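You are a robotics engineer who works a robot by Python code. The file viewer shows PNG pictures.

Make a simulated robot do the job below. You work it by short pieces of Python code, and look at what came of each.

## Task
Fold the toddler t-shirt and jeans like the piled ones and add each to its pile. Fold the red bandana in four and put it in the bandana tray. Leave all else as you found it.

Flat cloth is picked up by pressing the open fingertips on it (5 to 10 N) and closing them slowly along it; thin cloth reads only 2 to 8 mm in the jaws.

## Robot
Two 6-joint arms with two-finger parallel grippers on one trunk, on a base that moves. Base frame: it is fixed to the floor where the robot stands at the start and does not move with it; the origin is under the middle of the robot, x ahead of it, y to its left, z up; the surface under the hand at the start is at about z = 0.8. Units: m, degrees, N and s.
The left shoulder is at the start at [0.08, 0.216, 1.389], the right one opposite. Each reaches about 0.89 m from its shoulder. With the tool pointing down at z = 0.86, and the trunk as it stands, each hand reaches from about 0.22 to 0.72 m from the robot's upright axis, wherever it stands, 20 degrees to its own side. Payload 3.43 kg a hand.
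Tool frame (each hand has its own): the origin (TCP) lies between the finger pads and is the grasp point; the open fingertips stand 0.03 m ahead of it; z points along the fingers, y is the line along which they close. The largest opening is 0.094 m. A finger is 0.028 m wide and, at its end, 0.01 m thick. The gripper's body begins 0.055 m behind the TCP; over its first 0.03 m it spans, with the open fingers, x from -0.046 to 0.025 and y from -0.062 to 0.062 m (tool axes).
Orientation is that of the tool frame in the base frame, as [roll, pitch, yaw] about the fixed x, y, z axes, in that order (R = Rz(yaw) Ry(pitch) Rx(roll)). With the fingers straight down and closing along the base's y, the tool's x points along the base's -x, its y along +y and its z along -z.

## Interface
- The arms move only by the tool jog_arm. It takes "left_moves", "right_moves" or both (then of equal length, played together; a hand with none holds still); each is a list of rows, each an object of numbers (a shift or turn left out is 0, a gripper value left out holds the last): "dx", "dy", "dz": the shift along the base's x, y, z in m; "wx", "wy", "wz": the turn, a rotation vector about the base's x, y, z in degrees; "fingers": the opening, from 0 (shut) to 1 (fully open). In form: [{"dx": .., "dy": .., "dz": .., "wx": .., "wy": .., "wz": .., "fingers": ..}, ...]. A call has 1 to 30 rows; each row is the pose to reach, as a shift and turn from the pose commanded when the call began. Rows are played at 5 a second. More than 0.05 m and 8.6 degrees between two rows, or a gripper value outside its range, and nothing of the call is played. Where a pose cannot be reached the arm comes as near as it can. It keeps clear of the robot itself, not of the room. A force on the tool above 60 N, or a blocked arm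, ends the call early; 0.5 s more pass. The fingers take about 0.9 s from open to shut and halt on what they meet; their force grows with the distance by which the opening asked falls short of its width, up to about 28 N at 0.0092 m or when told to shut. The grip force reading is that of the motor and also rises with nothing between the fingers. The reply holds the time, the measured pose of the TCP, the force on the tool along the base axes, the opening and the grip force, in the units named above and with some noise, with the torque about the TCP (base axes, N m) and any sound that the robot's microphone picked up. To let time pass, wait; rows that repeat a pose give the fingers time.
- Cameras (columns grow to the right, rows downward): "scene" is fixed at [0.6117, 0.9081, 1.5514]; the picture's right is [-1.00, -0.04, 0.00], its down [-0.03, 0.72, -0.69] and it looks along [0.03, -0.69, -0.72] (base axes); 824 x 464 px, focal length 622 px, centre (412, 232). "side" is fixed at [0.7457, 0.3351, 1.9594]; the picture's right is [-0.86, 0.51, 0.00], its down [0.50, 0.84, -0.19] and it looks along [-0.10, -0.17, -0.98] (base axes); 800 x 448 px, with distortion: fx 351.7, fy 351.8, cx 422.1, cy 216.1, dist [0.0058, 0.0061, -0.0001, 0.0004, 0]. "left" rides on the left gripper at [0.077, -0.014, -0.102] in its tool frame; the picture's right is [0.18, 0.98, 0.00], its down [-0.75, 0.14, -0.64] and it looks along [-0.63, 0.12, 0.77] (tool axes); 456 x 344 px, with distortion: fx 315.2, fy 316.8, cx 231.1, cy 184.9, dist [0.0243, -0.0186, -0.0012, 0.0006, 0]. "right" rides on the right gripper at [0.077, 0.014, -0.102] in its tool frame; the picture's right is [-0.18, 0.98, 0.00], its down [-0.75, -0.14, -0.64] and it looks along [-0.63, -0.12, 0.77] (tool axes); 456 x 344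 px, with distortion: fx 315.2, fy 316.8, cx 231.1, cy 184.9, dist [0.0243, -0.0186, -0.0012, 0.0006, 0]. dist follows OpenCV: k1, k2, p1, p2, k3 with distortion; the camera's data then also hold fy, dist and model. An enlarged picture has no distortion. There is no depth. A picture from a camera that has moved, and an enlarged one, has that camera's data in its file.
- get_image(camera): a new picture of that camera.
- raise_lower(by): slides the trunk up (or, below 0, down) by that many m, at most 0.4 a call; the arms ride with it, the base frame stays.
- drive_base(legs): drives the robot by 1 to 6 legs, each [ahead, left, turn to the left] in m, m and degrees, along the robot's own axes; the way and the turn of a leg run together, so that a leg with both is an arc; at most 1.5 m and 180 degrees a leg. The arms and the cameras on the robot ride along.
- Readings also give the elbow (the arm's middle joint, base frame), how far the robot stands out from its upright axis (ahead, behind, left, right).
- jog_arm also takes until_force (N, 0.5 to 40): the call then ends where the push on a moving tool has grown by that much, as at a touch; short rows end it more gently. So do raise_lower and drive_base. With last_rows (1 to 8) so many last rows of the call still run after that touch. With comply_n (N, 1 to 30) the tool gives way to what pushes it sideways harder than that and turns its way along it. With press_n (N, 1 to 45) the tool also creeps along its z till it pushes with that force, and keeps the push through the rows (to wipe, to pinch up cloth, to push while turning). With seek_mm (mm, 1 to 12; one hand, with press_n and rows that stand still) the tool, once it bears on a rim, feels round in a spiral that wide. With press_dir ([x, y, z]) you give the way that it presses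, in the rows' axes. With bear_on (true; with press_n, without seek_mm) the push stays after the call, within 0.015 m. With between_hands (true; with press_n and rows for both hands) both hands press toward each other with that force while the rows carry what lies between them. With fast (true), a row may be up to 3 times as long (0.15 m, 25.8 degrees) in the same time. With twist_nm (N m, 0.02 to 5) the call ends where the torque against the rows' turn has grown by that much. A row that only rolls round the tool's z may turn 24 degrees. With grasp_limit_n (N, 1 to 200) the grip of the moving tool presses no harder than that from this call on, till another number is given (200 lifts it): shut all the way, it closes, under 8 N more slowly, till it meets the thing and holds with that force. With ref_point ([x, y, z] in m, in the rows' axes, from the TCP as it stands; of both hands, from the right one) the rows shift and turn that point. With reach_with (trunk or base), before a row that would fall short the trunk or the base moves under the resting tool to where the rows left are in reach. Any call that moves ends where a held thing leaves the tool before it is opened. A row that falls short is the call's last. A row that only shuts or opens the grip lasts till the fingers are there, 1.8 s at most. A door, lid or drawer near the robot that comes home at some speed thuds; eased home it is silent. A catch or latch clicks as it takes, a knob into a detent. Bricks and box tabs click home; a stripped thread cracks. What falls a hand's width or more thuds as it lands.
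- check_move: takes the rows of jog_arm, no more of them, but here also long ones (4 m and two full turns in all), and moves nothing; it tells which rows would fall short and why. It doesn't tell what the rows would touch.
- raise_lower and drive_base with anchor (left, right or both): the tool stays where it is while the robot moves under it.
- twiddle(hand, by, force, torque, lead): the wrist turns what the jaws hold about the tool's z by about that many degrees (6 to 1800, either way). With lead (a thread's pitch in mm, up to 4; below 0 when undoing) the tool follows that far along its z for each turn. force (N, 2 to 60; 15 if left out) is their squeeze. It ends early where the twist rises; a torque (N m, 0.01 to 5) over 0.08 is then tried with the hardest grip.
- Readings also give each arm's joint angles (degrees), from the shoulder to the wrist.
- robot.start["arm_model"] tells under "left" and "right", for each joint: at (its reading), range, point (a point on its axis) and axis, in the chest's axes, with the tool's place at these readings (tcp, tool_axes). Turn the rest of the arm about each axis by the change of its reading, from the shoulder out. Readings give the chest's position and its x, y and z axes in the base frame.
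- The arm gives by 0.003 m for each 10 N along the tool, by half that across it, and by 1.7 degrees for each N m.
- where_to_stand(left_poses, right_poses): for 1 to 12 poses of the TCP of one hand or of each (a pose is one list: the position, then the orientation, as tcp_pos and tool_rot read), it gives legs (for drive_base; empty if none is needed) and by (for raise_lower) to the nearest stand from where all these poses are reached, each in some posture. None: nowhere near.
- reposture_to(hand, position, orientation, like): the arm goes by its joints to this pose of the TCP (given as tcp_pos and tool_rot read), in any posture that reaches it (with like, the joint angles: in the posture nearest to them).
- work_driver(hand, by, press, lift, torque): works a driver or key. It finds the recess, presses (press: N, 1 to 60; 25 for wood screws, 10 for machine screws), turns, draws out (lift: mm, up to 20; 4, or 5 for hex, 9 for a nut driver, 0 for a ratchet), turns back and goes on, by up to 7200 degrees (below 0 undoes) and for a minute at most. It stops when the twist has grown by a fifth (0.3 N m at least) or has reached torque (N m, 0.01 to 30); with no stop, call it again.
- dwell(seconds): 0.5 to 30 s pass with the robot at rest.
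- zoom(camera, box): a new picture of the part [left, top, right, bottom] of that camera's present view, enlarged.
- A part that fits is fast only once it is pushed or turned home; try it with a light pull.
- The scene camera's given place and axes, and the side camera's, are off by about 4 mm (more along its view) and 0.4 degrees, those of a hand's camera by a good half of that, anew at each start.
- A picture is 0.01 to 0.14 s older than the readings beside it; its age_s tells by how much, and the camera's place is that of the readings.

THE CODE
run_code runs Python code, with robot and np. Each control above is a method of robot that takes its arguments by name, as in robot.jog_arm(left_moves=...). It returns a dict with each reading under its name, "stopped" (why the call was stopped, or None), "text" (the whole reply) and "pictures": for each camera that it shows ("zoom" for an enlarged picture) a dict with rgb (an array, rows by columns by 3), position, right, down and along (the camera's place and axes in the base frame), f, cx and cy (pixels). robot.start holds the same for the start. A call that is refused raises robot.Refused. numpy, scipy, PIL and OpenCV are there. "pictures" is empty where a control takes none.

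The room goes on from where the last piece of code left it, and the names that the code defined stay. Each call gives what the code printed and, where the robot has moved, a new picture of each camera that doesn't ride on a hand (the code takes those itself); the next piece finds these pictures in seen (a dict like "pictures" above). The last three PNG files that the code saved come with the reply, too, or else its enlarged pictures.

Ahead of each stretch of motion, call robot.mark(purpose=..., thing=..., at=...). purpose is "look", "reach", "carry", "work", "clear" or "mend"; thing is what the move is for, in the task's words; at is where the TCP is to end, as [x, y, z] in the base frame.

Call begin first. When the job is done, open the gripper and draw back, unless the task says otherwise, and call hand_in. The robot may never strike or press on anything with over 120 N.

Request:
begin()

```text
The code runs in /workdir/runs/start0.
time_s: 0.0
left_tcp_pos: [0.2629, 0.2876, 0.9285]
left_tool_rot: [-179.9, 0.0, 179.9]
left_contact_force: [0.0, 0.0, 0.0]
left_torque: [0.0, 0.0, 0.0]
left_finger_gap: 0.0939
left_grasp_force: 0.1
left_joint angles: [21.6, -23.3, 0.0, 136.7, 0.1, -113.4, -21.6]
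left_elbow: [-0.022, 0.175, 1.042]
right_tcp_pos: [0.4913, 0.0334, 0.9281]
right_tool_rot: [180.0, 0.0, -180.0]
right_contact_force: [0.0, 0.0, 0.0]
right_torque: [0.0, 0.0, 0.0]
right_finger_gap: 0.0939
right_grasp_force: 0.0
right_joint angles: [-31.2, 21.6, 0.0, 87.2, 0.0, -108.8, 31.2]
right_elbow: [0.224, -0.129, 1.066]
trunk travel left (down, up): [-0.72, 0.12]
robot x, y, heading: [-0.0023, 0.0016, 0.2]
stands out: [0.54, 0.33, 0.35, 0.31]
chest position: [0.0002, 0.0001, 1.3889]
chest axes: [[1.0, 0.0, -0.0001], [0.0, 1.0, -0.0001], [0.0001, 0.0001, 1.0]]
at 0 s; pictures: scene, side
```

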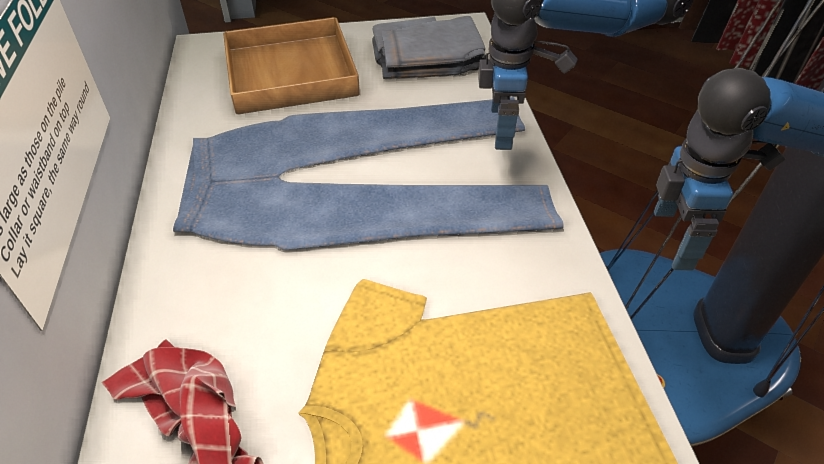

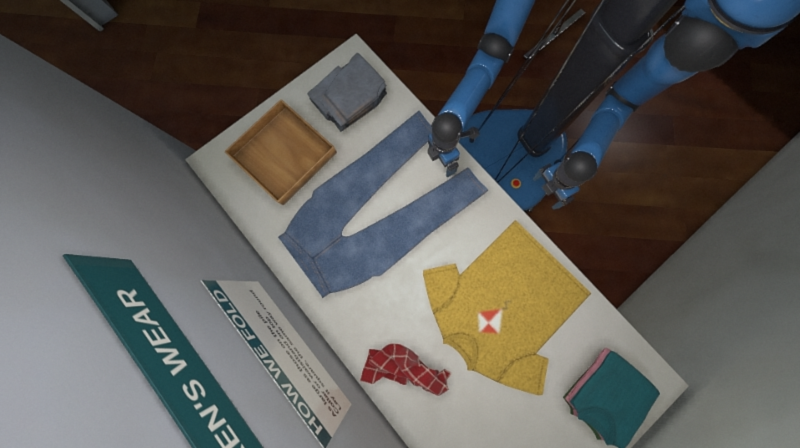

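```python
from PIL import Image
import cv2
print(robot.start.keys())
for k,v in robot.start['pictures'].items():
    print(k,{a:b for a,b in v.items() if a!='rgb'})
def save(p,name):
    Image.fromarray(p['rgb'] if isinstance(p,dict) else p).save(name)
z=robot.zoom(camera='side',box=[190,270,360,448]); print(z['text']); p=z['pictures']['zoom']; print(p['rgb'].shape)
save(np.rot90(p['rgb'],2).copy(),'sign.png')
z=robot.zoom(camera='side',box=[550,335,680,448]); save(z['pictures']['zoom'],'pile_t.png')
z=robot.zoom(camera='side',box=[290,40,400,140]); save(z['pictures']['zoom'],'pile_j.png')
```

```text
dict_keys(['stopped', 'text', 'time_s', 'left_tcp_pos', 'left_tool_rot', 'left_contact_force', 'left_torque', 'left_finger_gap', 'left_grasp_force', 'left_joint angles', 'left_elbow', 'right_tcp_pos', 'right_tool_rot', 'right_contact_force', 'right_torque', 'right_finger_gap', 'right_grasp_force', 'right_joint angles', 'right_elbow', 'trunk travel left (down, up)', 'robot x, y, heading', 'stands out', 'chest position', 'chest axes', 'pictures', 'arm_model'])
scene {'position': array([0.6117, 0.9081, 1.5514]), 'right': array([-0.9992, -0.0399,  0.    ]), 'down': array([-0.0289,  0.7236, -0.6897]), 'along': array([ 0.0275, -0.6891, -0.7241]), 'f': 622.4, 'cx': 412.0, 'cy': 232.0, 'age_s': 0.056}
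right {'position': array([0.4148, 0.0474, 1.0311]), 'right': array([ 1.839e-01,  9.829e-01, -3.000e-04]), 'down': array([ 0.7535, -0.1408,  0.6422]), 'along': array([ 0.6312, -0.1184, -0.7666]), 'f': 315.2, 'cx': 231.1, 'cy': 184.9, 'fy': 316.8, 'dist': array([ 0.0243, -0.0186, -0.0012,  0.0006,  0.    ]), 'model': 'radial', 'age_s': 0.037}
left {'position': array([0.1874, 0.2735, 1.0316]), 'right': array([-0.1835,  0.983 , -0.002 ]), 'down': array([0.7538, 0.1421, 0.6415]), 'along': array([ 0.6309,  0.1163, -0.7671]), 'f': 315.2, 'cx': 231.1, 'cy': 184.9, 'fy': 316.8, 'dist': array([ 0.0243, -0.0186, -0.0012,  0.0006,  0.    ]), 'model': 'radial', 'age_s': 0.021}
side {'position': array([0.7457, 0.3351, 1.9594]), 'right': array([-0.8595,  0.5111,  0.    ]), 'down': array([ 0.5014,  0.8431, -0.1945]), 'along': array([-0.0994, -0.1672, -0.9809]), 'f': 351.7, 'cx': 422.1, 'cy': 216.1, 'fy': 351.8, 'dist': array([ 0.0058,  0.0061, -0.0001,  0.0004,  0.    ]), 'model': 'radial', 'age_s': 0.086}
2.53 times; it has an f, cx and cy of its own
(448, 800, 3)
at 0 s; pictures: sign.png, pile_t.png, pile_j.png
```

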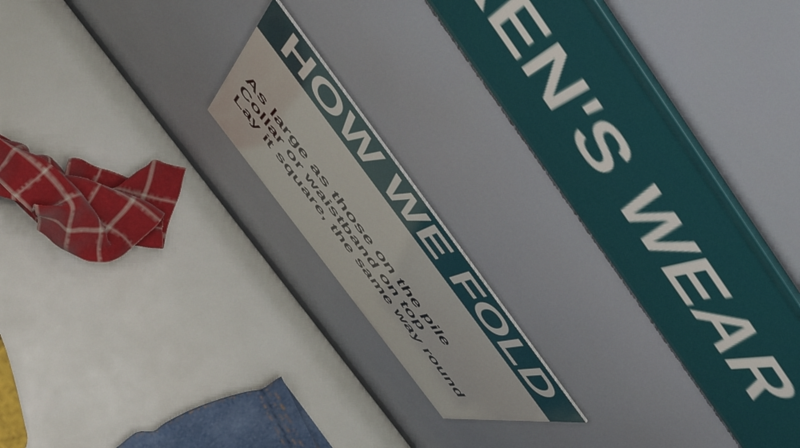

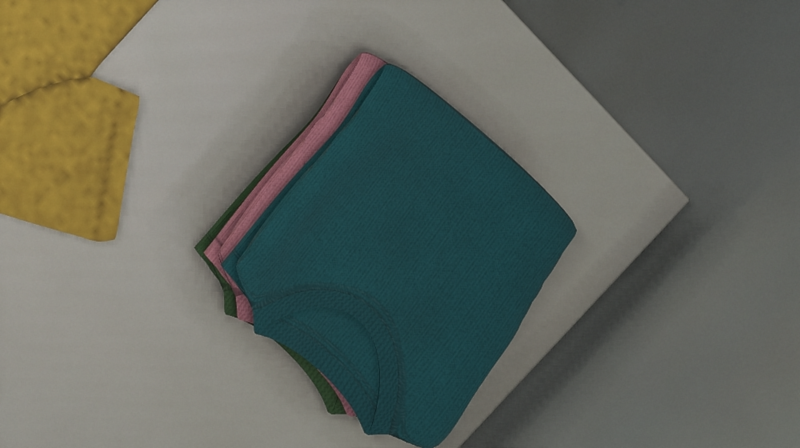

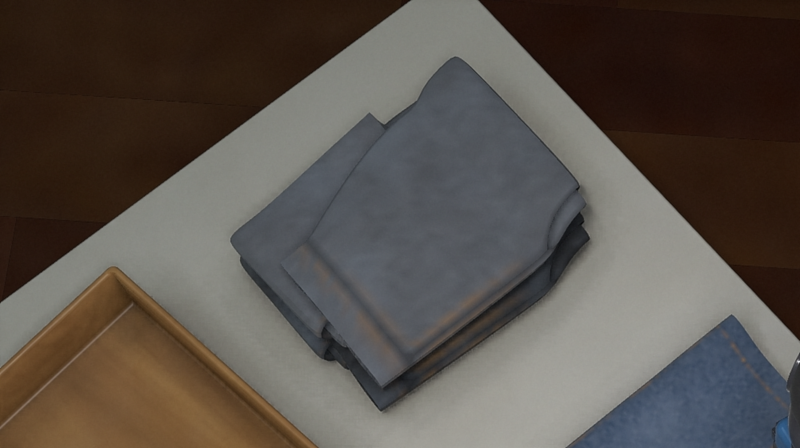

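```python
def proj(p,P):
    P=np.asarray(P,float); d=P-np.array(p['position'])
    X=d@np.array(p['right']);Y=d@np.array(p['down']);Z=d@np.array(p['along'])
    x=X/Z;y=Y/Z
    if 'dist' in p and p.get('dist') is not None:
        k1,k2,p1,p2,k3=p['dist'];r2=x*x+y*y;g=1+k1*r2+k2*r2*r2+k3*r2**3
        x,y=x*g+2*p1*x*y+p2*(r2+2*x*x),y*g+p1*(r2+2*y*y)+2*p2*x*y
    return np.stack([p['f']*x+p['cx'],p.get('fy',p['f'])*y+p['cy']],-1),Z
def ray(p,u,v):
    x=(u-p['cx'])/p['f'];y=(v-p['cy'])/p.get('fy',p['f'])
    if 'dist' in p and p.get('dist') is not None:
        q=cv2.undistortPoints(np.array([[[x,y]]],float),np.eye(3),np.array(p['dist'],float))[0,0];x,y=q
    d=x*np.array(p['right'])+y*np.array(p['down'])+np.array(p['along']);return d/np.linalg.norm(d)
def bp(p,u,v,z=0.8):
    d=ray(p,u,v);o=np.array(p['position']);return o+d*(z-o[2])/d[2]
def tri(obs):
    A=np.zeros((3,3));b=np.zeros(3)
    for p,u,v in obs:
        d=ray(p,u,v);M=np.eye(3)-np.outer(d,d);A+=M;b+=M@np.array(p['position'])
    X=np.linalg.solve(A,b)
    return X,[np.linalg.norm(np.cross(X-np.array(p['position']),ray(p,u,v))) for p,u,v in obs]
def ortho(ps,xr,yr,z=0.8,res=0.001,grid=0.05,name=None):
    # picture up = +x, picture left = +y
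    if isinstance(ps,dict): ps=[ps]
    xs=np.arange(xr[1],xr[0],-res);ys=np.arange(yr[1],yr[0],-res)
    Y,X=np.meshgrid(ys,xs);P=np.stack([X,Y,np.full_like(X,z)],-1)
    out=np.zeros(X.shape+(3,),np.uint8)
    for p in ps:
        uv,Z=proj(p,P);uv=uv-0.5;h,w=p['rgb'].shape[:2]
        m=(uv[...,0]>0)&(uv[...,0]<w-1)&(uv[...,1]>0)&(uv[...,1]<h-1)&(Z>0)
        im=cv2.remap(np.ascontiguousarray(p['rgb']),uv[...,0].astype(np.float32),uv[...,1].astype(np.float32),cv2.INTER_CUBIC)
        out[m]=im[m]
    raw=out.copy()
    if grid:
        ov=out.copy()
        for x in np.arange(np.ceil(xr[0]/grid)*grid,xr[1],grid):
            r=int(round((xr[1]-x)/res));cv2.line(ov,(0,r),(out.shape[1],r),(0,255,255),1)
        for y in np.arange(np.ceil(yr[0]/grid)*grid,yr[1],grid):
            c=int(round((yr[1]-y)/res));cv2.line(ov,(c,0),(c,out.shape[0]),(0,255,255),1)
        out=cv2.addWeighted(ov,0.25,out,0.75,0)
        for x in np.arange(np.ceil(xr[0]/grid)*grid,xr[1],grid):
            r=int(round((xr[1]-x)/res));cv2.putText(out,'%.2f'%x,(2,r-2),0,0.38,(255,255,0),1,cv2.LINE_AA)
        for y in np.arange(np.ceil(yr[0]/grid)*grid,yr[1],grid):
            c=int(round((yr[1]-y)/res));cv2.putText(out,'%.2f'%y,(c+2,11),0,0.38,(255,255,0),1,cv2.LINE_AA)
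    if name: save(out,name)
    return raw
def zoomxy(cam,xr,yr,z=0.8,base=None):
    p=robot.start['pictures'][cam]
    uv,_=proj(p,[[x,y,z] for x in xr for y in yr]);h,w=p['rgb'].shape[:2]
    b=[max(0,uv[:,0].min()),max(0,uv[:,1].min()),min(w,uv[:,0].max()),min(h,uv[:,1].max())]
    if b[2]-b[0]<10 or b[3]-b[1]<10: return None
    return robot.zoom(camera=cam,box=[int(v) for v in b])['pictures']['zoom']
def omap(cam,xr,yr,z=0.8,res=0.001,grid=0.05,name='o.png',tile=0.3,gain=1.0):
    nx=int(np.ceil((xr[1]-xr[0])/tile));ny=int(np.ceil((yr[1]-yr[0])/tile))
    xs=np.linspace(*xr,nx+1);ys=np.linspace(*yr,ny+1);ps=[]
    for i in range(nx):
        for j in range(ny):
            q=zoomxy(cam,(xs[i]-.005,xs[i+1]+.005),(ys[j]-.005,ys[j+1]+.005),z)
            if q is not None:
                if gain!=1: q['rgb']=np.clip(q['rgb'].astype(float)*gain,0,255).astype(np.uint8)
                ps.append(q)
    return ortho(ps,xr,yr,z,res,grid,name),ps
raw0,ps0=omap('side',(0.3,1.2),(-0.6,1.2),res=0.0012,grid=0.1,name='o.png',tile=0.45,gain=1.4)
raw1,ps1=omap('scene',(0.3,1.2),(-0.6,0.7),res=0.0012,grid=0.1,name='o2.png',tile=0.45)
```

```text
at 0 s; pictures: o.png, o2.png
```

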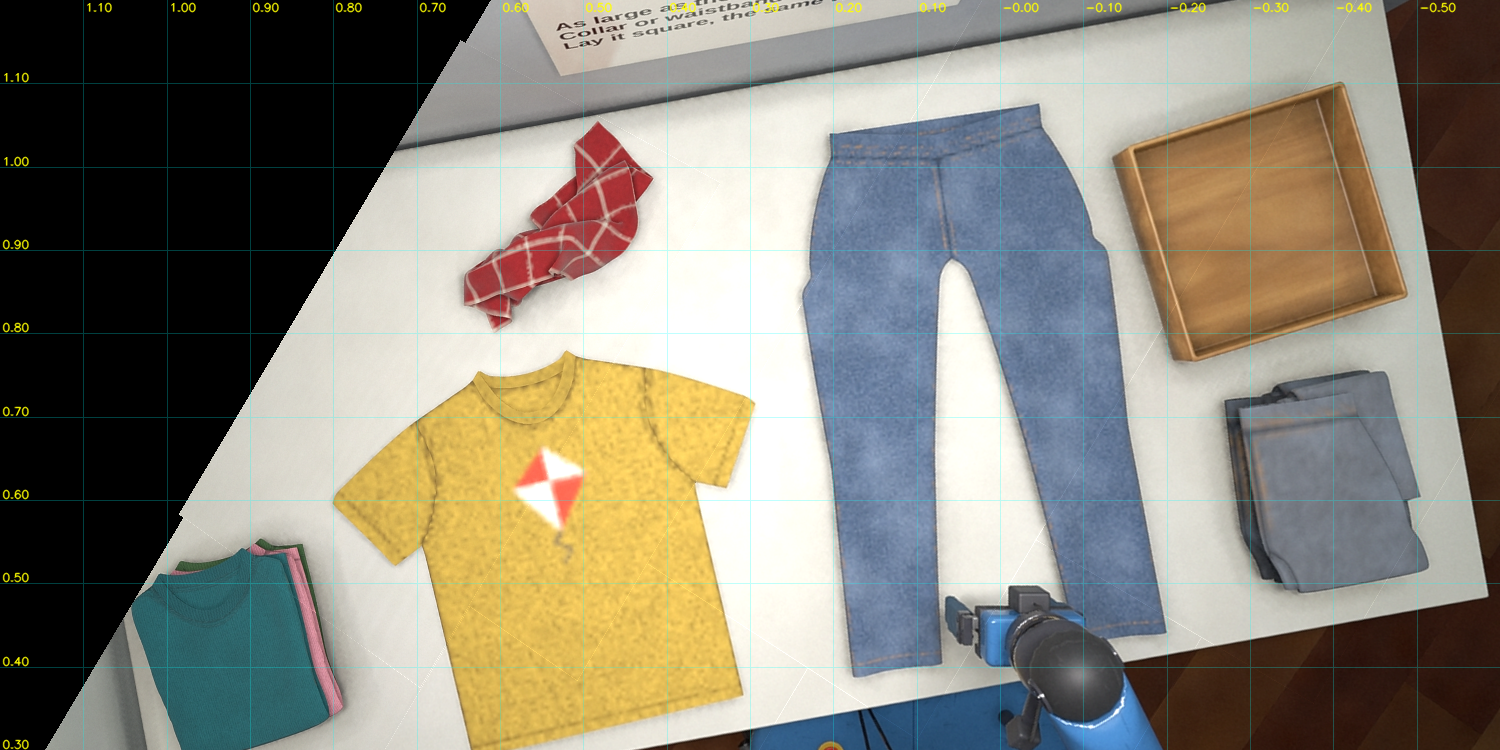

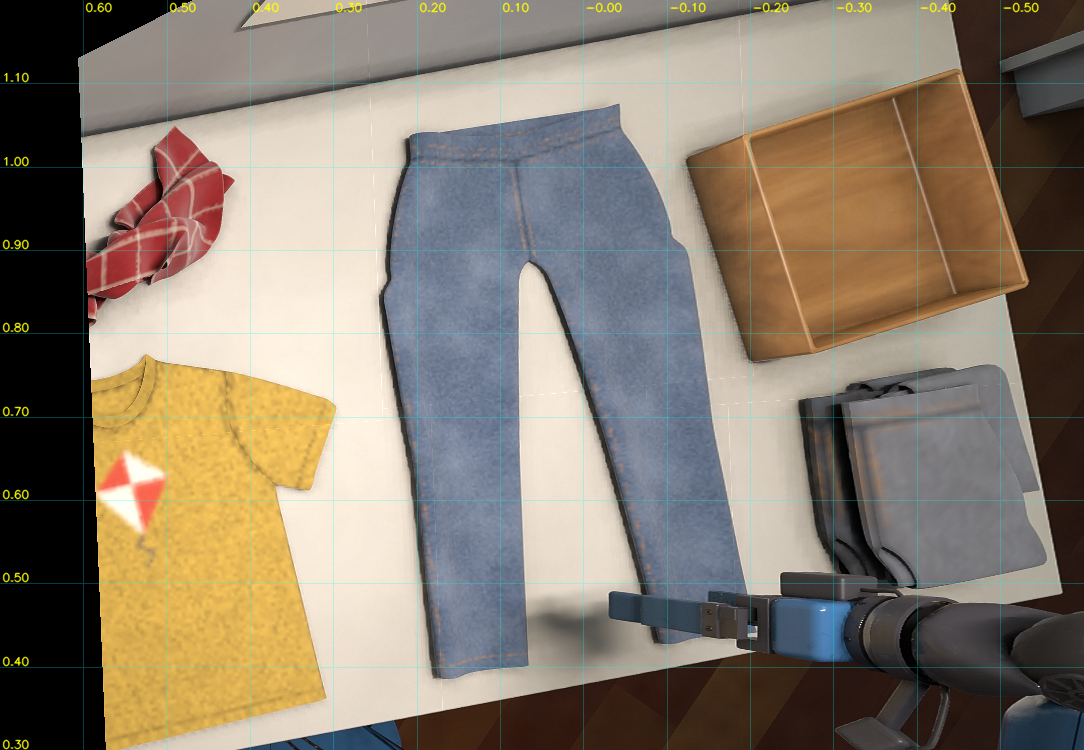

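```python
import time,json
print(robot.start['arm_model'])
print([m for m in dir(robot) if not m.startswith('_')])
z=robot.zoom(camera='scene',box=[360,5,500,90]); save(z['pictures']['zoom'],'a.png'); pjs=z['pictures']['zoom']
z=robot.zoom(camera='scene',box=[90,330,290,464]); save(z['pictures']['zoom'],'b.png')
save(np.hstack([robot.start['pictures']['left']['rgb'],robot.start['pictures']['right']['rgb']]),'c.png')
```

```text
{'left': {'at': [21.58, -23.34, 0.0, 136.73, 0.1, -113.43, -21.61], 'range': [[-107.0, 107.0], [-66.0, 124.0], [0.0, 0.0], [2.0, 147.0], [-164.0, 164.0], [-115.0, 115.0], [-172.0, 172.0]], 'point': [[0.0798, 0.2155, 0.1021], [0.0798, 0.2156, 0.0002], [0.0398, 0.1997, -0.0996], [-0.0221, 0.1753, -0.3472], [0.0783, 0.215, -0.3408], [0.2626, 0.2879, -0.255], [0.2626, 0.2878, -0.325]], 'axis': [[-0.0001, -0.0001, 1.0], [0.3678, -0.9299, 0.0], [0.0, 0.0, 0.0], [0.3678, -0.9299, 0.0], [-0.8534, -0.3376, -0.3973], [0.3672, -0.9301, 0.0016], [-0.0002, 0.0016, 1.0]], 'slides': [False, False, False, False, False, False, False], 'tcp': [0.2626, 0.2875, -0.46], 'tool_axes': [[-1.0, 0.0012, -0.0002], [0.0012, 1.0, -0.0016], [0.0002, -0.0016, -1.0]]}, 'right': {'at': [-31.21, 21.64, 0.0, 87.19, -0.01, -108.81, 31.23], 'range': [[-107.0, 107.0], [-66.0, 124.0], [0.0, 0.0], [2.0, 147.0], [-164.0, 164.0], [-115.0, 115.0], [-172.0, 172.0]], 'point': [[0.0798, -0.2157, 0.1021], [0.0798, -0.2157, 0.0002], [0.1141, -0.1949, -0.1009], [0.2236, -0.1286, -0.323], [0.3161, -0.0726, -0.3252], [0.4909, 0.0333, -0.2555], [0.4909, 0.0333, -0.3255]], 'axis': [[0.0001, 0.0001, -1.0], [0.5181, -0.8553, 0.0], [0.0, 0.0, 0.0], [0.5181, -0.8553, 0.0], [0.8095, 0.4903, 0.323], [0.518, -0.8554, 0.0002], [0.0007, 0.0001, -1.0]], 'slides': [False, False, False, False, False, False, False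], 'tcp': [0.491, 0.0333, -0.4605], 'tool_axes': [[-1.0, 0.0005, -0.0007], [0.0005, 1.0, 0.0001], [0.0007, 0.0001, -1.0]]}}
['Refused', 'start']
at 0 s; pictures: a.png, b.png, c.png
```

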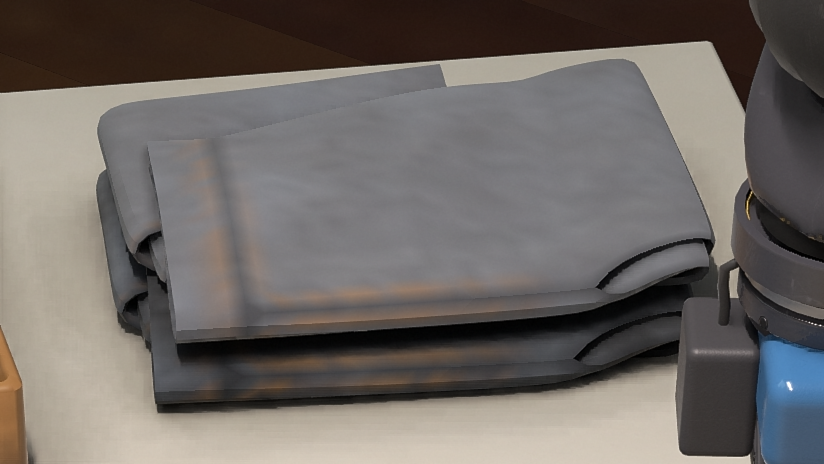

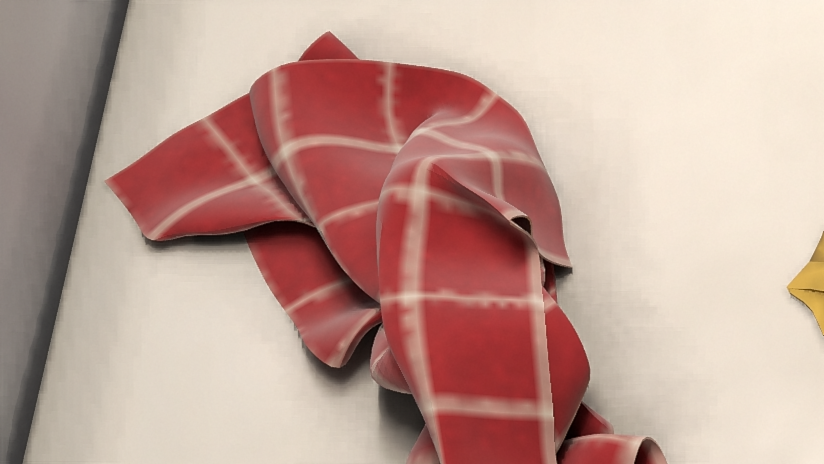

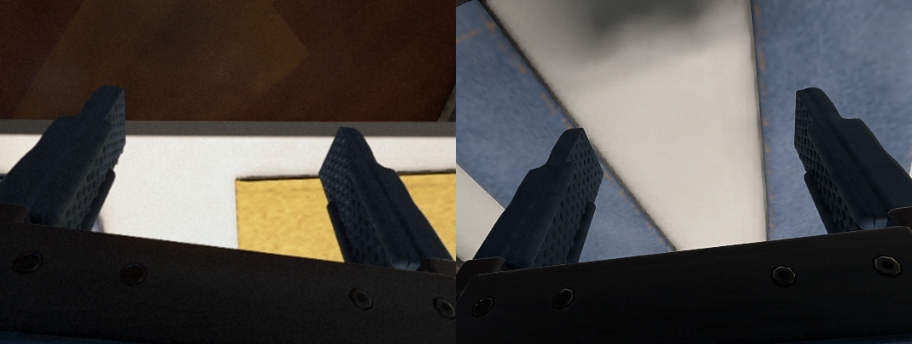

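```python
S=robot.start['pictures']
TH=np.radians(10.3)
A=np.array([np.cos(TH),np.sin(TH),0]);B=np.array([-np.sin(TH),np.cos(TH),0]);Zv=np.array([0,0,1.])
RT=np.stack([A,B,Zv],1)
def W(p): return np.asarray(p,float)@RT.T   # table -> world
def T(p): return np.asarray(p,float)@RT     # world -> table
def tcam(p):
    q=dict(p)
    for k in ('position','right','down','along'): q[k]=T(p[k])
    return q
ST={k:tcam(v) for k,v in S.items()}
def zoomxy(cam,xr,yr,z=0.8):
    p=ST[cam]
    uv,_=proj(p,[[x,y,z] for x in xr for y in yr]);h,w=p['rgb'].shape[:2]
    b=[max(0,uv[:,0].min()),max(0,uv[:,1].min()),min(w,uv[:,0].max()),min(h,uv[:,1].max())]
    if b[2]-b[0]<10 or b[3]-b[1]<10: return None
    return tcam(robot.zoom(camera=cam,box=[int(v) for v in b])['pictures']['zoom'])
raw0,ps0=omap('side',(0.3,1.2),(-0.75,1.05),res=0.0012,grid=0.1,name='o.png',tile=0.45,gain=1.3)
pj=zoomxy('side',(0.38,0.72),(-0.66,-0.34),0.83)
pj2=tcam(pjs)
save(pj,'a.png')
pt=zoomxy('side',(0.38,0.74),(0.66,0.98),0.83); save(pt,'b.png')
print(T(ST['side']['position']@RT.T), ST['scene']['position'])
```

```text
[0.7935997  0.19636706 1.9594    ] [0.76421277 0.78409269 1.5514    ]
at 0 s; pictures: o.png, a.png, b.png
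```

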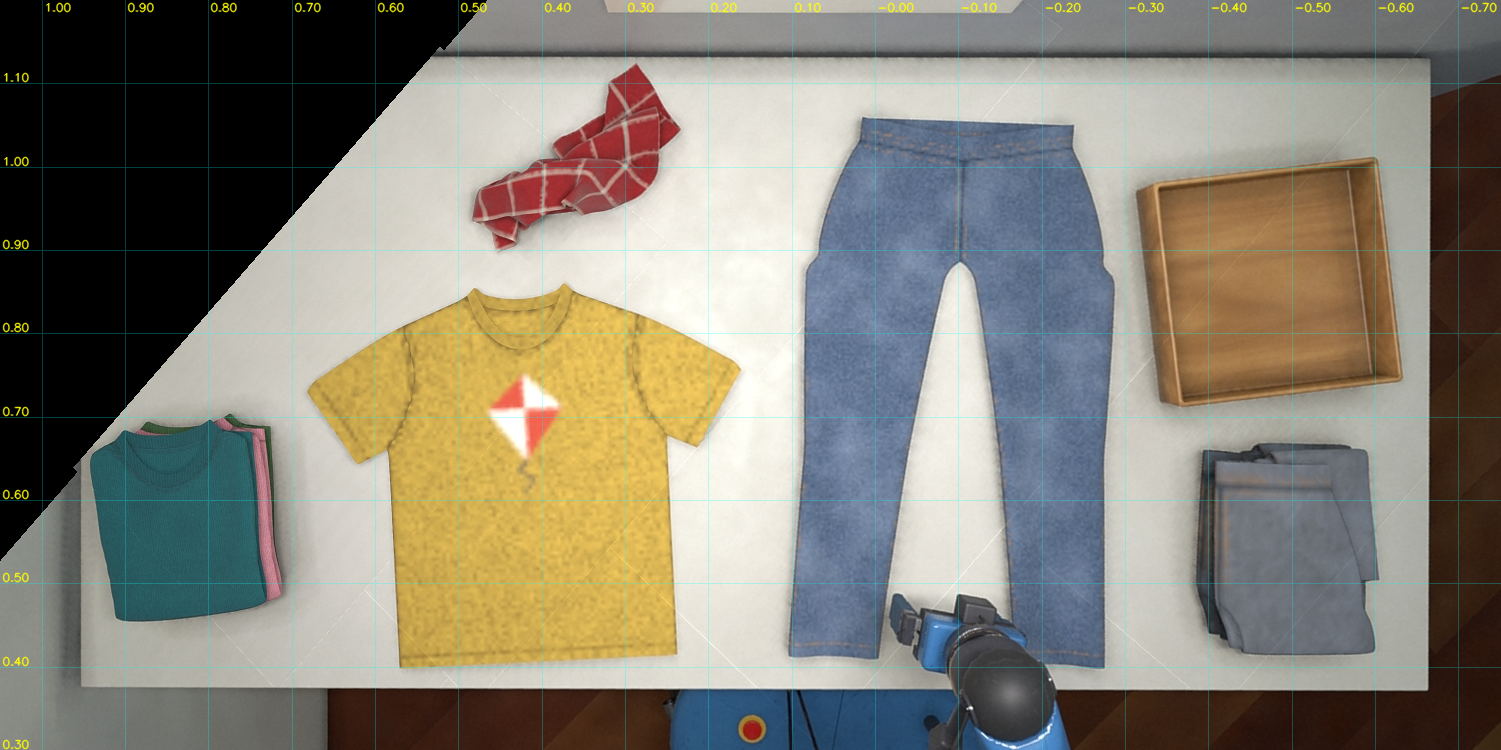

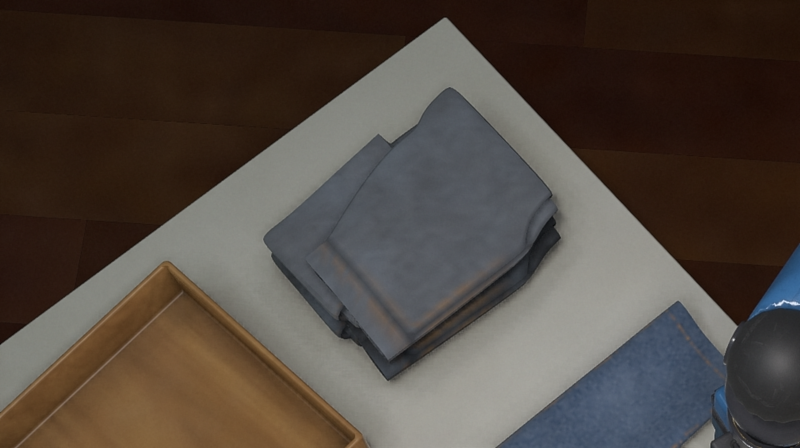

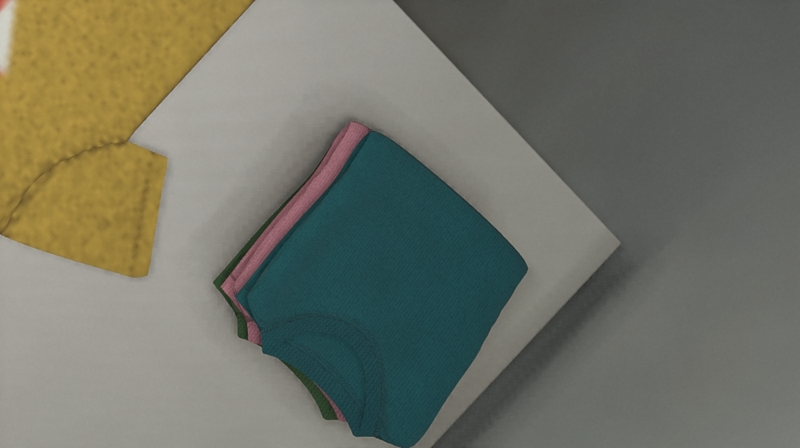

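```python
z=robot.zoom(camera='scene',box=[560,130,824,464]); save(z['pictures']['zoom'],'a.png')
z=robot.zoom(camera='side',box=[430,0,800,260]); p=z['pictures']['zoom']; save(np.clip(p['rgb']*1.8,0,255).astype(np.uint8),'b.png')
z=robot.zoom(camera='left',box=[0,0,456,200]); p=z['pictures']['zoom']; save(np.clip(p['rgb']*1.8,0,255).astype(np.uint8),'c.png')
```

```text
at 0 s; pictures: a.png, b.png, c.png
```

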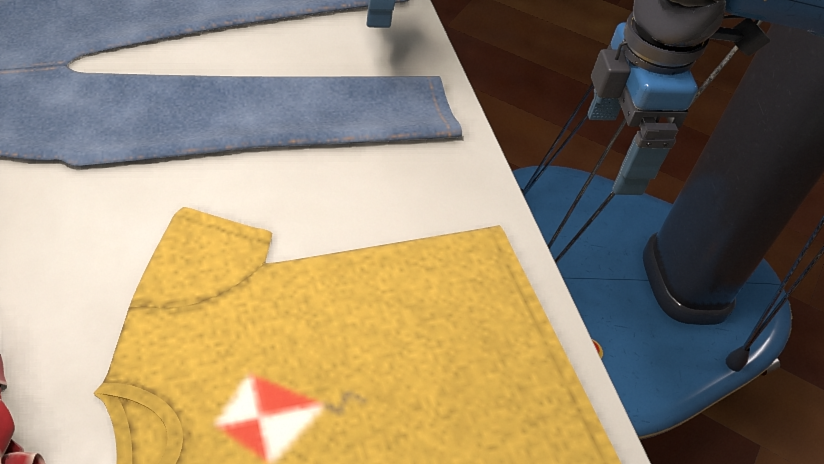

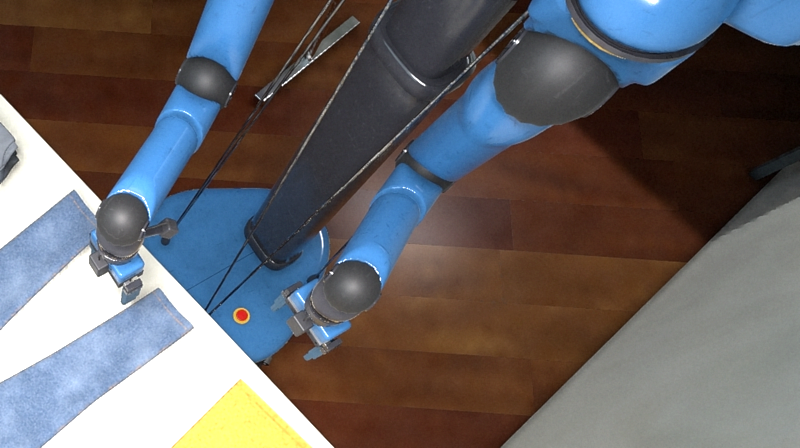

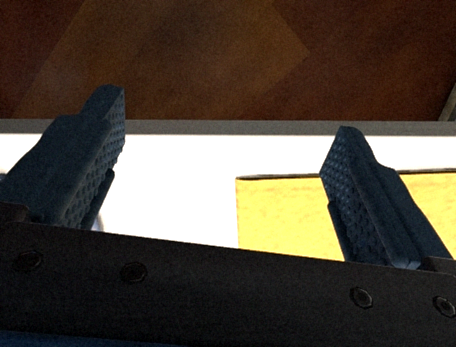

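```python
z=robot.zoom(camera='scene',box=[560,130,824,464]); za=z['pictures']['zoom']
z=robot.zoom(camera='side',box=[430,0,800,260]); zb=z['pictures']['zoom']
print('estop',tri([(za,594,348),(zb,241,316)]))
print('col foot front',tri([(za,665,305),(zb,270,266)]))
def plane(p,a,b):
    n=np.cross(ray(p,*a),ray(p,*b));return n/np.linalg.norm(n),np.array(p['position'])
def line2(pl1,pl2,zs):
    for zz in zs:
        M=np.array([pl1[0],pl2[0],[0,0,1]]);print(zz,np.linalg.solve(M,[pl1[0]@pl1[1],pl2[0]@pl2[1],zz]).round(3))
print('stay a');line2(plane(za,(548,247),(625,122)),plane(zb,(207,308),(245,245)),[.2,.5,.8,1.])
print('stay b');line2(plane(za,(556,260),(612,197)),plane(zb,(211,313),(262,265)),[.2,.5,.8,1.])
print('stay right');line2(plane(za,(523,193),(585,92)),plane(zb,(168,235),(250,115)),[.2,.5,.8,1.])
print('jeans pile waist left',tri([(pj2,175,332),(pj,389,359)]))
print('jeans pile waist right',tri([(pj2,149,142),(pj,306,254)]))
print('lower waist left',tri([(pj2,156,404),(pj,388,380)]))
print('hem corner',tri([(pj2,440,66),(pj,378,134)]))
print('near right',tri([(pj2,630,61),(pj,452,88)]))
print('far right',tri([(pj2,99,120),(pj,264,240)]))
print('crotch',tri([(pj2,598,288),(pj,527,250)]))
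print('near left',tri([(pj2,712,243),(pj,552,198)]))
print('table corner',tri([(pj2,710,41),(pj,445,18)]))
```

```text
estop (array([0.08176118, 0.14431325, 0.27411454]), [np.float64(0.00844244352563797), np.float64(0.008442443525638046)])
col foot front (array([-0.06102732,  0.06313326,  0.28801202]), [np.float64(0.0009663841940997668), np.float64(0.0009663841940998131)])
stay a
0.2 [0.237 0.115 0.2  ]
0.5 [0.175 0.075 0.5  ]
0.8 [0.112 0.035 0.8  ]
1.0 [0.07  0.008 1.   ]
stay b
0.2 [0.245 0.106 0.2  ]
0.5 [0.17 0.11 0.5 ]
0.8 [0.095 0.113 0.8  ]
1.0 [0.045 0.116 1.   ]
stay right
0.2 [ 0.153 -0.176  0.2  ]
0.5 [ 0.117 -0.154  0.5  ]
0.8 [ 0.082 -0.132  0.8  ]
1.0 [ 0.058 -0.118  1.   ]
jeans pile waist left (array([ 0.65132549, -0.39562853,  0.8278304 ]), [np.float64(0.0020591920840343472), np.float64(0.002059192084034116)])
jeans pile waist right (array([ 0.64674086, -0.5224351 ,  0.84066043]), [np.float64(0.0029624238160462454), np.float64(0.0029624238160463213)])
lower waist left (array([ 0.66056795, -0.39648895,  0.79522606]), [np.float64(0.0013539964757828802), np.float64(0.0013539964757830435)])
hem corner (array([ 0.51535501, -0.5802293 ,  0.83514256]), [np.float64(0.0014316694069453908), np.float64(0.0014316694069454626)])
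near right (array([ 0.43220914, -0.57124442,  0.83637414]), [np.float64(0.00249278782623367), np.float64(0.0024927878262336564)])
far right (array([ 0.66493624, -0.56887458,  0.82707073]), [np.float64(0.0018383648462147108), np.float64(0.0018383648462145764)])
crotch (array([ 0.4839638 , -0.39327606,  0.83450277]), [np.float64(0.0003908239016231388), np.float64(0.00039082390162307703)])
near left (array([ 0.43206034, -0.41861514,  0.83564352]), [np.float64(0.0004354032101048282), np.float64(0.00043540321010493655)])
table corner (array([ 0.37216069, -0.66803257,  0.7923285 ]), [np.float64(0.0016019328801568054), np.float64(0.0016019328801567935)])
at 0 s; pictures: 034_zoom.png, 035_zoom.png
```

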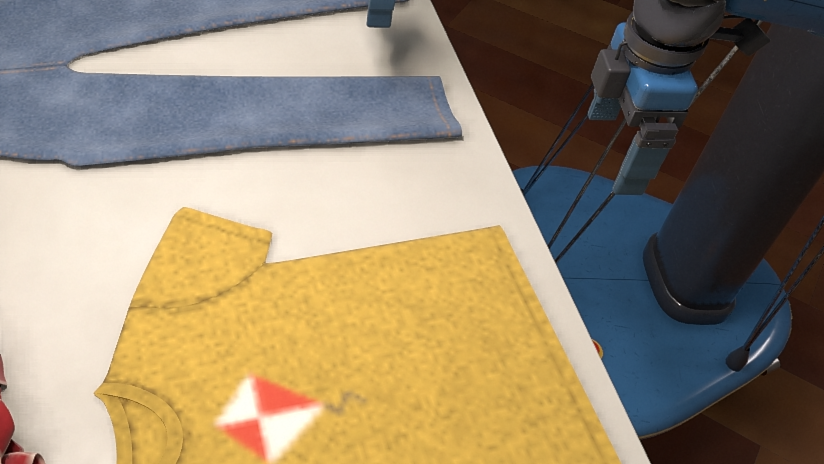

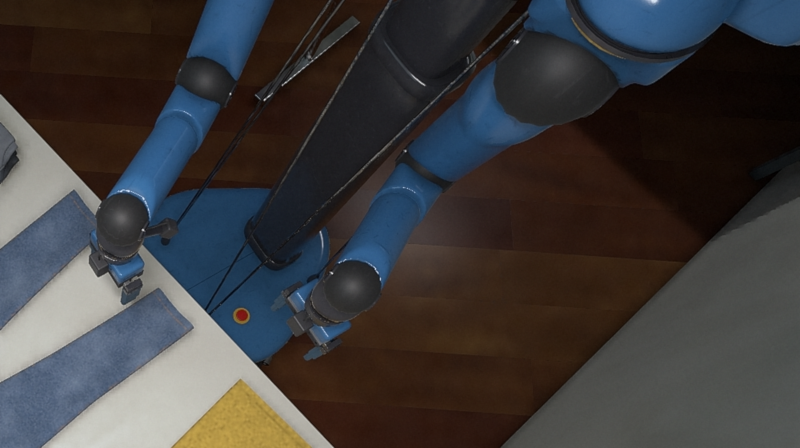

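```python
from scipy.spatial.transform import Rotation as Ro, Slerp
from scipy.interpolate import PchipInterpolator
R0=np.diag([-1.,1,-1])
def rz(d): return Ro.from_euler('z',d,degrees=True).as_matrix()
def ry(d): return Ro.from_euler('y',d,degrees=True).as_matrix()
def rx(d): return Ro.from_euler('x',d,degrees=True).as_matrix()
def ori(yaw,tilt=0,tdir=0):
    # fingers lean by tilt toward direction tdir (0 = away from the robot, 90 = left); table axes
    ax=np.array([np.sin(np.radians(tdir)),-np.cos(np.radians(tdir)),0])
    return Ro.from_rotvec(ax*np.radians(tilt)).as_matrix()@rz(yaw)@R0
U=np.array([0.037,-0.3624]);F=np.array([-0.037,-0.3176]);LU=np.linalg.norm(U);LF=np.linalg.norm(F)
def ik(hand,p,R,st):
    # st=(a,b,heading,chest z) in table axes
    s=1 if hand=='left' else -1
    Rb=rz(st[2]);sh=np.array([st[0],st[1],st[3]])+Rb@np.array([0.0798,s*0.2156,0])
    w=np.asarray(p)-0.205*R[:,2];d=Rb.T@(w-sh)
    h=np.degrees(np.arctan2(d[1],d[0]));r=np.hypot(d[0],d[1]);D=np.hypot(r,d[2])
    c=(D*D-LU*LU-LF*LF)/(2*LU*LF);bend=np.arccos(np.clip(c,-1,1))
    aU=np.arctan2(U[0],-U[1]);aF=np.arctan2(F[0],-F[1])
    j4=bend+aU-aF
    j2=np.arctan2(r,-d[2])-np.arctan2(LF*np.sin(bend),LU+LF*np.cos(bend))-aU
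    Rh=Rb@rz(h)
    el=sh+Rh@ry(-np.degrees(j2))@np.array([U[0],0,U[1]])
    Rf=Rh@ry(-np.degrees(j2+j4))
    M=Rf.T@R@R0.T
    z=M[:,2];j6=-np.degrees(np.arccos(np.clip(z[2],-1,1)));j5=np.degrees(np.arctan2(z[1],z[0]))
    M2=(rz(j5)@ry(-j6)).T@M;j7=np.degrees(np.arctan2(M2[1,0],M2[0,0]))
    q=np.array([s*h,np.degrees(j2),np.degrees(j4),s*j5,j6,s*j7])
    lo=np.array([-107,-66,2,-164,-115,-172]);hi=np.array([107,124,147,164,115,172])
    mg=min((q-lo).min(),(hi-q).min())
    p=np.asarray(p)
    caps=[(sh,el,0.058),(el,w,0.048),(w,p-0.1*R[:,2],0.047),(p-0.07*R[:,2]-0.04*R[:,1],p-0.07*R[:,2]+0.04*R[:,1],0.03),
          (p-0.07*R[:,2],p+0.02*R[:,2],0.02),(p-0.11*R[:,2]+0.04*R[:,0],p-0.11*R[:,2]+0.085*R[:,0],0.025)]
    return dict(q=q,D=D,mg=mg,el=el,w=w,caps=caps,ok=(D<0.678 and mg>1))
def segd(a,b,c,d):
    t=np.linspace(0,1,14)[:,None];P=a+(b-a)*t;Q=c+(d-c)*t
    return np.linalg.norm(P[:,None]-Q[None],axis=2).min()
def clear(l,r): return min(segd(a,b,c,d)-r1-r2 for a,b,r1 in l['caps'] for c,d,r2 in r['caps'])
def rep(st,pl,Rl,pr,Rr):
    l=ik('left',pl,Rl,st);r=ik('right',pr,Rr,st)
    print('L',l['q'].round(0),'D%.3f'%l['D'],'R',r['q'].round(0),'D%.3f'%r['D'],'clr %.3f'%clear(l,r),'' if l['ok'] and r['ok'] else 'BAD')
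s0=robot.start
rep((0,0,0,1.389),s0['left_tcp_pos'],ori(0),s0['right_tcp_pos'],ori(0))
for st in [(0.2,0.41,0,1.389),(0.2,0.41,0,1.30),(0.2,0.47,0,1.33)]:
    print(st);c=0.41
    print('flip');rep(st,[.79,.555,.825],ori(-61),[.80,.29,.825],ori(66))
    rep(st,[.86,.545,1.25],ori(-90,50),[.86,.275,1.25],ori(90,50))
    rep(st,[.46,.545,.83],ori(-110,30),[.46,.275,.83],ori(110,30))
    print('left flap near=left')
    for t in (0,60,90,120,180):
        cs,sn=np.cos(np.radians(t)),np.sin(np.radians(t))
        rep(st,[.53,c+.092+.13*cs,.825+.11*sn],ori(0),[.82,c+.092+.055*cs,.825+.05*sn],ori(0))
    print('left flap near=right')
    for t in (0,60,90,120,180):
        cs,sn=np.cos(np.radians(t)),np.sin(np.radians(t))
        rep(st,[.82,c+.092+.055*cs,.825+.05*sn],ori(0),[.53,c+.092+.13*cs,.825+.11*sn],ori(0))
```

```text
L [  21.  -23.  137.    0. -113.  -21.] D0.322 R [ -31.   22.   87.   -0. -109.   31.] D0.545 clr 0.206 
(0.2, 0.41, 0, 1.389)
flip
L [ -8.  27.  59.   0. -87. -53.] D0.628 R [-10.  31.  54.  -0. -85. -56.] D0.639 clr 0.169 
L [ -11.   37.  115.   -8. -102.  -85.] D0.431 R [ -11.   37.  115.   -8. -102.  -85.] D0.431 clr 0.174 
L [-46. -39. 122. -24. -63. -57.] D0.398 R [-46. -39. 122. -24. -63. -57.] D0.398 clr 0.174 
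left flap near=left
L [  1. -17. 113.   0. -96.  -1.] D0.438 R [-34.  55.  12.  -0. -68.  34.] D0.743 clr 0.146 BAD
L [ -13.  -13.  128.    0. -114.   13.] D0.368 R [-32.  58.  12.  -0. -70.  32.] D0.710 clr 0.097 BAD
L [ -26.   -9.  127.    0. -118.   26.] D0.374 R [-30.  58.  12.  -0. -70.  30.] D0.694 clr 0.059 BAD
L [ -37.   -4.  119.    0. -115.   37.] D0.410 R [-27.  57.  12.  -0. -69.  27.] D0.686 clr 0.033 BAD
L [-45.  -0.  97.   0. -97.  45.] D0.506 R [-25.  53.  12.  -0. -66.  25.] D0.696 clr 0.066 BAD
left flap near=right
L [ -7.  34.  48.   0. -82.   7.] D0.652 R [-60.  25.  63.  -0. -88.  60.] D0.619 clr -0.032 
L [-10.  33.  57.   0. -91.  10.] D0.633 R [ -56.   16.   94.   -0. -110.   56.] D0.521 clr -0.081 
L [-13.  35.  56.   0. -91.  13.] D0.634 R [ -51.    9.  106.   -0. -115.   51.] D0.468 clr -0.031 BAD
L [-16.  36.  52.   0. -88.  16.] D0.644 R [ -44.    1.  113.   -0. -114.   44.] D0.437 clr 0.018 BAD
L [-18.  42.  33.   0. -76.  18.] D0.673 R [-35.  -8. 105.  -0. -98.  35.] D0.472 clr 0.090 
(0.2, 0.41, 0, 1.3)
flip
L [  -8.   27.   76.    0. -103.  -53.] D0.582 R [ -10.   29.   72.   -0. -102.  -56.] D0.594 clr 0.169 
L [ -11.   49.  113.   -9. -112.  -86.] D0.438 R [ -11.   49.  113.   -9. -112.  -86.] D0.438 clr 0.174 
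L [-46. -41. 138. -22. -77. -63.] D0.313 R [-46. -41. 138. -22. -77. -63.] D0.313 clr 0.174 
left flap near=left
L [   1.  -15.  128.    0. -113.   -1.] D0.368 R [-34.  62.  12.  -0. -74.  34.] D0.704 clr 0.141 BAD
L [ -13.   -6.  139.    0. -133.   13.] D0.311 R [-32.  56.  31.  -0. -87.  32.] D0.675 clr 0.090 BAD
L [ -26.   -1.  137.    0. -136.   26.] D0.322 R [-30.  50.  43.  -0. -94.  30.] D0.659 clr 0.049 BAD
L [ -37.    3.  130.    0. -132.   37.] D0.359 R [-27.  47.  49.  -0. -96.  27.] D0.649 clr 0.005 BAD
L [ -45.    2.  111.    0. -113.   45.] D0.447 R [-25.  44.  46.  -0. -90.  25.] D0.655 clr -0.037 
left flap near=right
L [  -7.   32.   67.    0. -100.    7.] D0.608 R [ -60.   25.   79.   -0. -104.   60.] D0.572 clr -0.093 
L [ -10.   34.   72.    0. -106.   10.] D0.594 R [ -56.   21.  103.   -0. -125.   56.] D0.482 clr -0.081 BAD
L [ -13.   35.   71.    0. -107.   13.] D0.596 R [ -51.   15.  115.   -0. -131.   51.] D0.428 clr -0.048 BAD
L [ -16.   36.   68.    0. -104.   16.] D0.605 R [ -44.    8.  123.   -0. -131.   44.] D0.390 clr 0.005 BAD
L [-18.  37.  59.   0. -96.  18.] D0.630 R [ -35.   -6.  119.   -0. -114.   35.] D0.409 clr 0.066 
(0.2, 0.47, 0, 1.33)
flip
L [-14.  29.  68.   0. -97. -47.] D0.606 R [ -4.  28.  69.  -0. -97. -62.] D0.602 clr 0.169 
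L [ -18.   46.  111.  -15. -108.  -82.] D0.449 R [  -3.   44.  116.   -2. -110.  -89.] D0.427 clr 0.174 
L [-61. -32. 129. -26. -83. -49.] D0.360 R [-15. -46. 135.  -9. -60. -93.] D0.332 clr 0.174 
left flap near=left
L [ -12.  -15.  122.    0. -107.   12.] D0.394 R [-29.  58.  12.  -0. -71.  29.] D0.688 clr 0.132 BAD
L [ -25.   -6.  132.    0. -127.   25.] D0.344 R [-27.  46.  44.  -0. -91.  27.] D0.658 clr 0.070 BAD
L [ -36.    1.  129.    0. -129.   36.] D0.364 R [-25.  43.  52.  -0. -95.  25.] D0.645 clr 0.026 BAD
L [ -45.    6.  120.    0. -125.   45.] D0.408 R [-22.  41.  55.  -0. -96.  22.] D0.637 clr -0.022 BAD
L [ -51.    8.   99.    0. -106.   51.] D0.501 R [-20.  39.  50.  -0. -89.  20.] D0.647 clr -0.053 
left flap near=right
L [-13.  35.  58.   0. -93.  13.] D0.631 R [ -56.   16.   87.   -0. -103.   56.] D0.543 clr -0.075 
L [-16.  36.  63.   0. -99.  16.] D0.618 R [ -51.   12.  111.   -0. -123.   51.] D0.450 clr -0.051 BAD
L [-19.  38.  61.   0. -99.  19.] D0.623 R [ -45.    7.  121.   -0. -128.   45.] D0.400 clr -0.002 BAD
L [-21.  40.  57.   0. -96.  21.] D0.634 R [ -36.   -1.  127.   -0. -126.   36.] D0.371 clr 0.046 BAD
L [-24.  44.  41.   0. -85.  24.] D0.662 R [ -25.  -12.  120.   -0. -108.   25.] D0.408 clr 0.096
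at 0 s; pictures: none, as the robot has not moved
```

```python
last=dict(robot.start)
LOG=[]
def upd(r,show=True):
    global last
    if 'left_tcp_pos' in r: last=r
    if show:
        s=stand()
        print('t %.1f'%r['time_s'],'stop:',r['stopped'],'| stand',np.round(s,3))
        for h in ('left','right'):
            print('  ',h[0],T(r[h+'_tcp_pos']).round(4),'F',T(r[h+'_contact_force']).round(1),'gap',r[h+'_finger_gap'],'gf',r[h+'_grasp_force'])
        extra=[l for l in r['text'].split('\n') if not l.startswith(('time_s','left_','right_','trunk travel','robot x','stands out','chest '))]
        if extra: print('  ',extra)
    return r
def stand():
    x,y,h=last['robot x, y, heading'];c=T(last['chest position'])
    return (c[0],c[1],h-np.degrees(TH),c[2])
def pose(h):
    return T(last[h+'_tcp_pos']),RT.T@Ro.from_euler('xyz',last[h+'_tool_rot'],degrees=True).as_matrix()
def mark(purpose,thing,at): robot.mark(purpose=purpose,thing=thing,at=[float(v) for v in W(at)])
def drive(a,b,hd,**kw):
    s=stand();th=np.radians(hd-s[2]);d=rz(-s[2])[:2,:2]@np.array([a-s[0],b-s[1]])
    V=np.eye(2) if abs(th)<1e-4 else np.array([[np.sin(th),-(1-np.cos(th))],[1-np.cos(th),np.sin(th)]])/th
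    l=np.linalg.solve(V,d)
    return upd(robot.drive_base(legs=[[float(l[0]),float(l[1]),float(hd-s[2])]],**kw))
FING={'left':1.0,'right':1.0}
def plan(L=None,R=None,step=0.04,ang=7.5,ease=True,start=None):
    # waypoints: (pos, rot or None, fingers or None); returns per-hand lists of (pos,rot,fingers)
    H={h:w for h,w in (('left',L),('right',R)) if w}
    K={}
    for h,w in H.items():
        p,Rm=pose(h) if start is None else start[h][:2];f=FING[h] if start is None else start[h][2]
        ks=[(p,Rm,f)]
        for q in w:
            q=tuple(q)+(None,)*(3-len(q))
            ks.append(tuple(ks[-1][i] if q[i] is None else (np.asarray(q[i],float) if i<2 else q[i]) for i in range(3)))
        K[h]=ks
    n=len(next(iter(K.values())));steps=np.broadcast_to(step,(n-1,))
    d=[max(max(np.linalg.norm(k[i+1][0]-k[i][0])/steps[i],np.degrees(Ro.from_matrix(k[i+1][1]@k[i][1].T).magnitude())/ang,0.3) for k in K.values()) for i in range(n-1)]
    s=np.r_[0,np.cumsum(d)]
    N=int(np.ceil(s[-1]))+(1 if ease else 0)
    while True:
        w=np.ones(N)
        if ease and N>2: w[0]=w[-1]=0.5
        t=np.cumsum(w)/w.sum()*s[-1];t[-1]=s[-1];t=np.minimum(t,s[-1])
        out={};ok=True
        for h,k in K.items():
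            P=np.array([q[0] for q in k])
            pp=PchipInterpolator(s,P)(t) if n>2 else P[0]+(P[1]-P[0])*(t/s[-1])[:,None]
            rr=Slerp(s,Ro.from_matrix([q[1] for q in k]))(t).as_matrix();ff=np.interp(t,s,[q[2] for q in k])
            out[h]=list(zip(pp,rr,ff))
            if np.linalg.norm(np.diff(np.vstack([P[0],pp]),axis=0),axis=1).max()>0.047: ok=False
        if ok: return out
        N+=1
def rows(h,tr):
    p0,Rm=pose(h);o=[]
    for p,Rr,f in tr:
        d=W(p-p0);w=W(Ro.from_matrix(Rr@Rm.T).as_rotvec(degrees=True))
        o.append(dict(dx=float(d[0]),dy=float(d[1]),dz=float(d[2]),wx=float(w[0]),wy=float(w[1]),wz=float(w[2]),fingers=float(np.clip(f,0,1))))
    return o
def vet(pl,st=None,verbose=False):
    st=st or stand();N=len(next(iter(pl.values())));res=[]
    for i in range(N):
        k={h:ik(h,*(pl[h][i][:2] if h in pl else pose(h)),st) for h in ('left','right')}
        res.append((k['left']['D'],k['right']['D'],k['left']['mg'],k['right']['mg'],clear(k['left'],k['right']),min(k['left']['el'][2],k['right']['el'][2])))
        if verbose: print(i,k['left']['q'].round(0),k['right']['q'].round(0),np.round(res[-1],3))
    r=np.array(res)
    print('rows',N,'Dmax',r[:,:2].max(0).round(3),'margin',r[:,2:4].min(0).round(0),'at',r[:,2:4].argmin(0),'clr %.3f at %d'%(r[:,4].min(),r[:,4].argmin()),'elbow z %.2f'%r[:,5].min())
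    return r[:,:2].max()<0.68 and r[:,2:4].min()>0.5
def chk(pl):
    r=robot.check_move(**{h+'_moves':rows(h,t[:30]) for h,t in pl.items()});print('check:',r['text'][:600]);return r
def play(pl,force=False,**kw):
    ok=vet(pl)
    if not ok and not force: raise RuntimeError('not vetted')
    N=len(next(iter(pl.values())));nc=int(np.ceil(N/30));cuts=np.linspace(0,N,nc+1).round().astype(int)
    for i in range(nc):
        r=upd(robot.jog_arm(**{h+'_moves':rows(h,t[cuts[i]:cuts[i+1]]) for h,t in pl.items()},**kw),show=(i==nc-1))
        for h,t in pl.items(): FING[h]=float(t[cuts[i+1]-1][2])
        if r['stopped']:
            if i<nc-1: upd(r)
            break
    return r
def go(L=None,R=None,step=0.04,ang=7.5,ease=True,**kw): return play(plan(L,R,step,ang,ease),**kw)
def cam(c): return tcam(robot.get_image(camera=c)['pictures'][c])
def hands(name='h.png',k=1.6):
    global PL,PR
    PL=cam('left');PR=cam('right')
    save(cv2.resize(np.hstack([PL['rgb'][::-1,::-1],PR['rgb'][::-1,::-1]]),None,fx=k,fy=k,interpolation=cv2.INTER_CUBIC),name)
mark('reach','toddler t-shirt',[0.46,0.70,0.928])
r=drive(0.20,0.41,0)
print(r['text'])
```

```text
t 3.2 stop: None | stand [ 0.202  0.406 -0.8    1.389]
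   l [0.4665 0.691  0.9281] F [-1.1 -1.   0.8] gap 0.0939 gf 0.2
   r [0.6932 0.4354 0.9279] F [ 0.9 -0.1 -0.7] gap 0.0939 gf 0.1
time_s: 3.2
left_tcp_pos: [0.3354, 0.7633, 0.9281]
left_tool_rot: [-179.8, 0.0, -170.1]
left_contact_force: [-0.9, -1.2, 0.8]
left_torque: [0.12, -0.19, -0.1]
left_finger_gap: 0.0939
left_grasp_force: 0.2
left_joint angles: [21.6, -23.3, 0.0, 136.7, 0.1, -113.4, -21.6]
left_elbow: [0.074, 0.602, 1.042]
right_tcp_pos: [0.6042, 0.5523, 0.9279]
right_tool_rot: [-179.9, 0.0, -170.1]
right_contact_force: [0.9, 0.1, -0.7]
right_torque: [-0.13, 0.14, -0.1]
right_finger_gap: 0.0939
right_grasp_force: 0.1
right_joint angles: [-31.2, 21.6, 0.0, 87.2, 0.0, -108.8, 31.2]
right_elbow: [0.369, 0.345, 1.066]
trunk travel left (down, up): [-0.72, 0.12]
robot x, y, heading: [0.1281, 0.4311, 9.5]
stands out: [0.54, 0.39, 0.37, 0.35]
chest position: [0.1263, 0.4353, 1.3889]
chest axes: [[0.985, 0.1726, -0.0005], [-0.1726, 0.985, -0.0014], [0.0003, 0.0014, 1.0]]
at 3 s; pictures: scene, side
```

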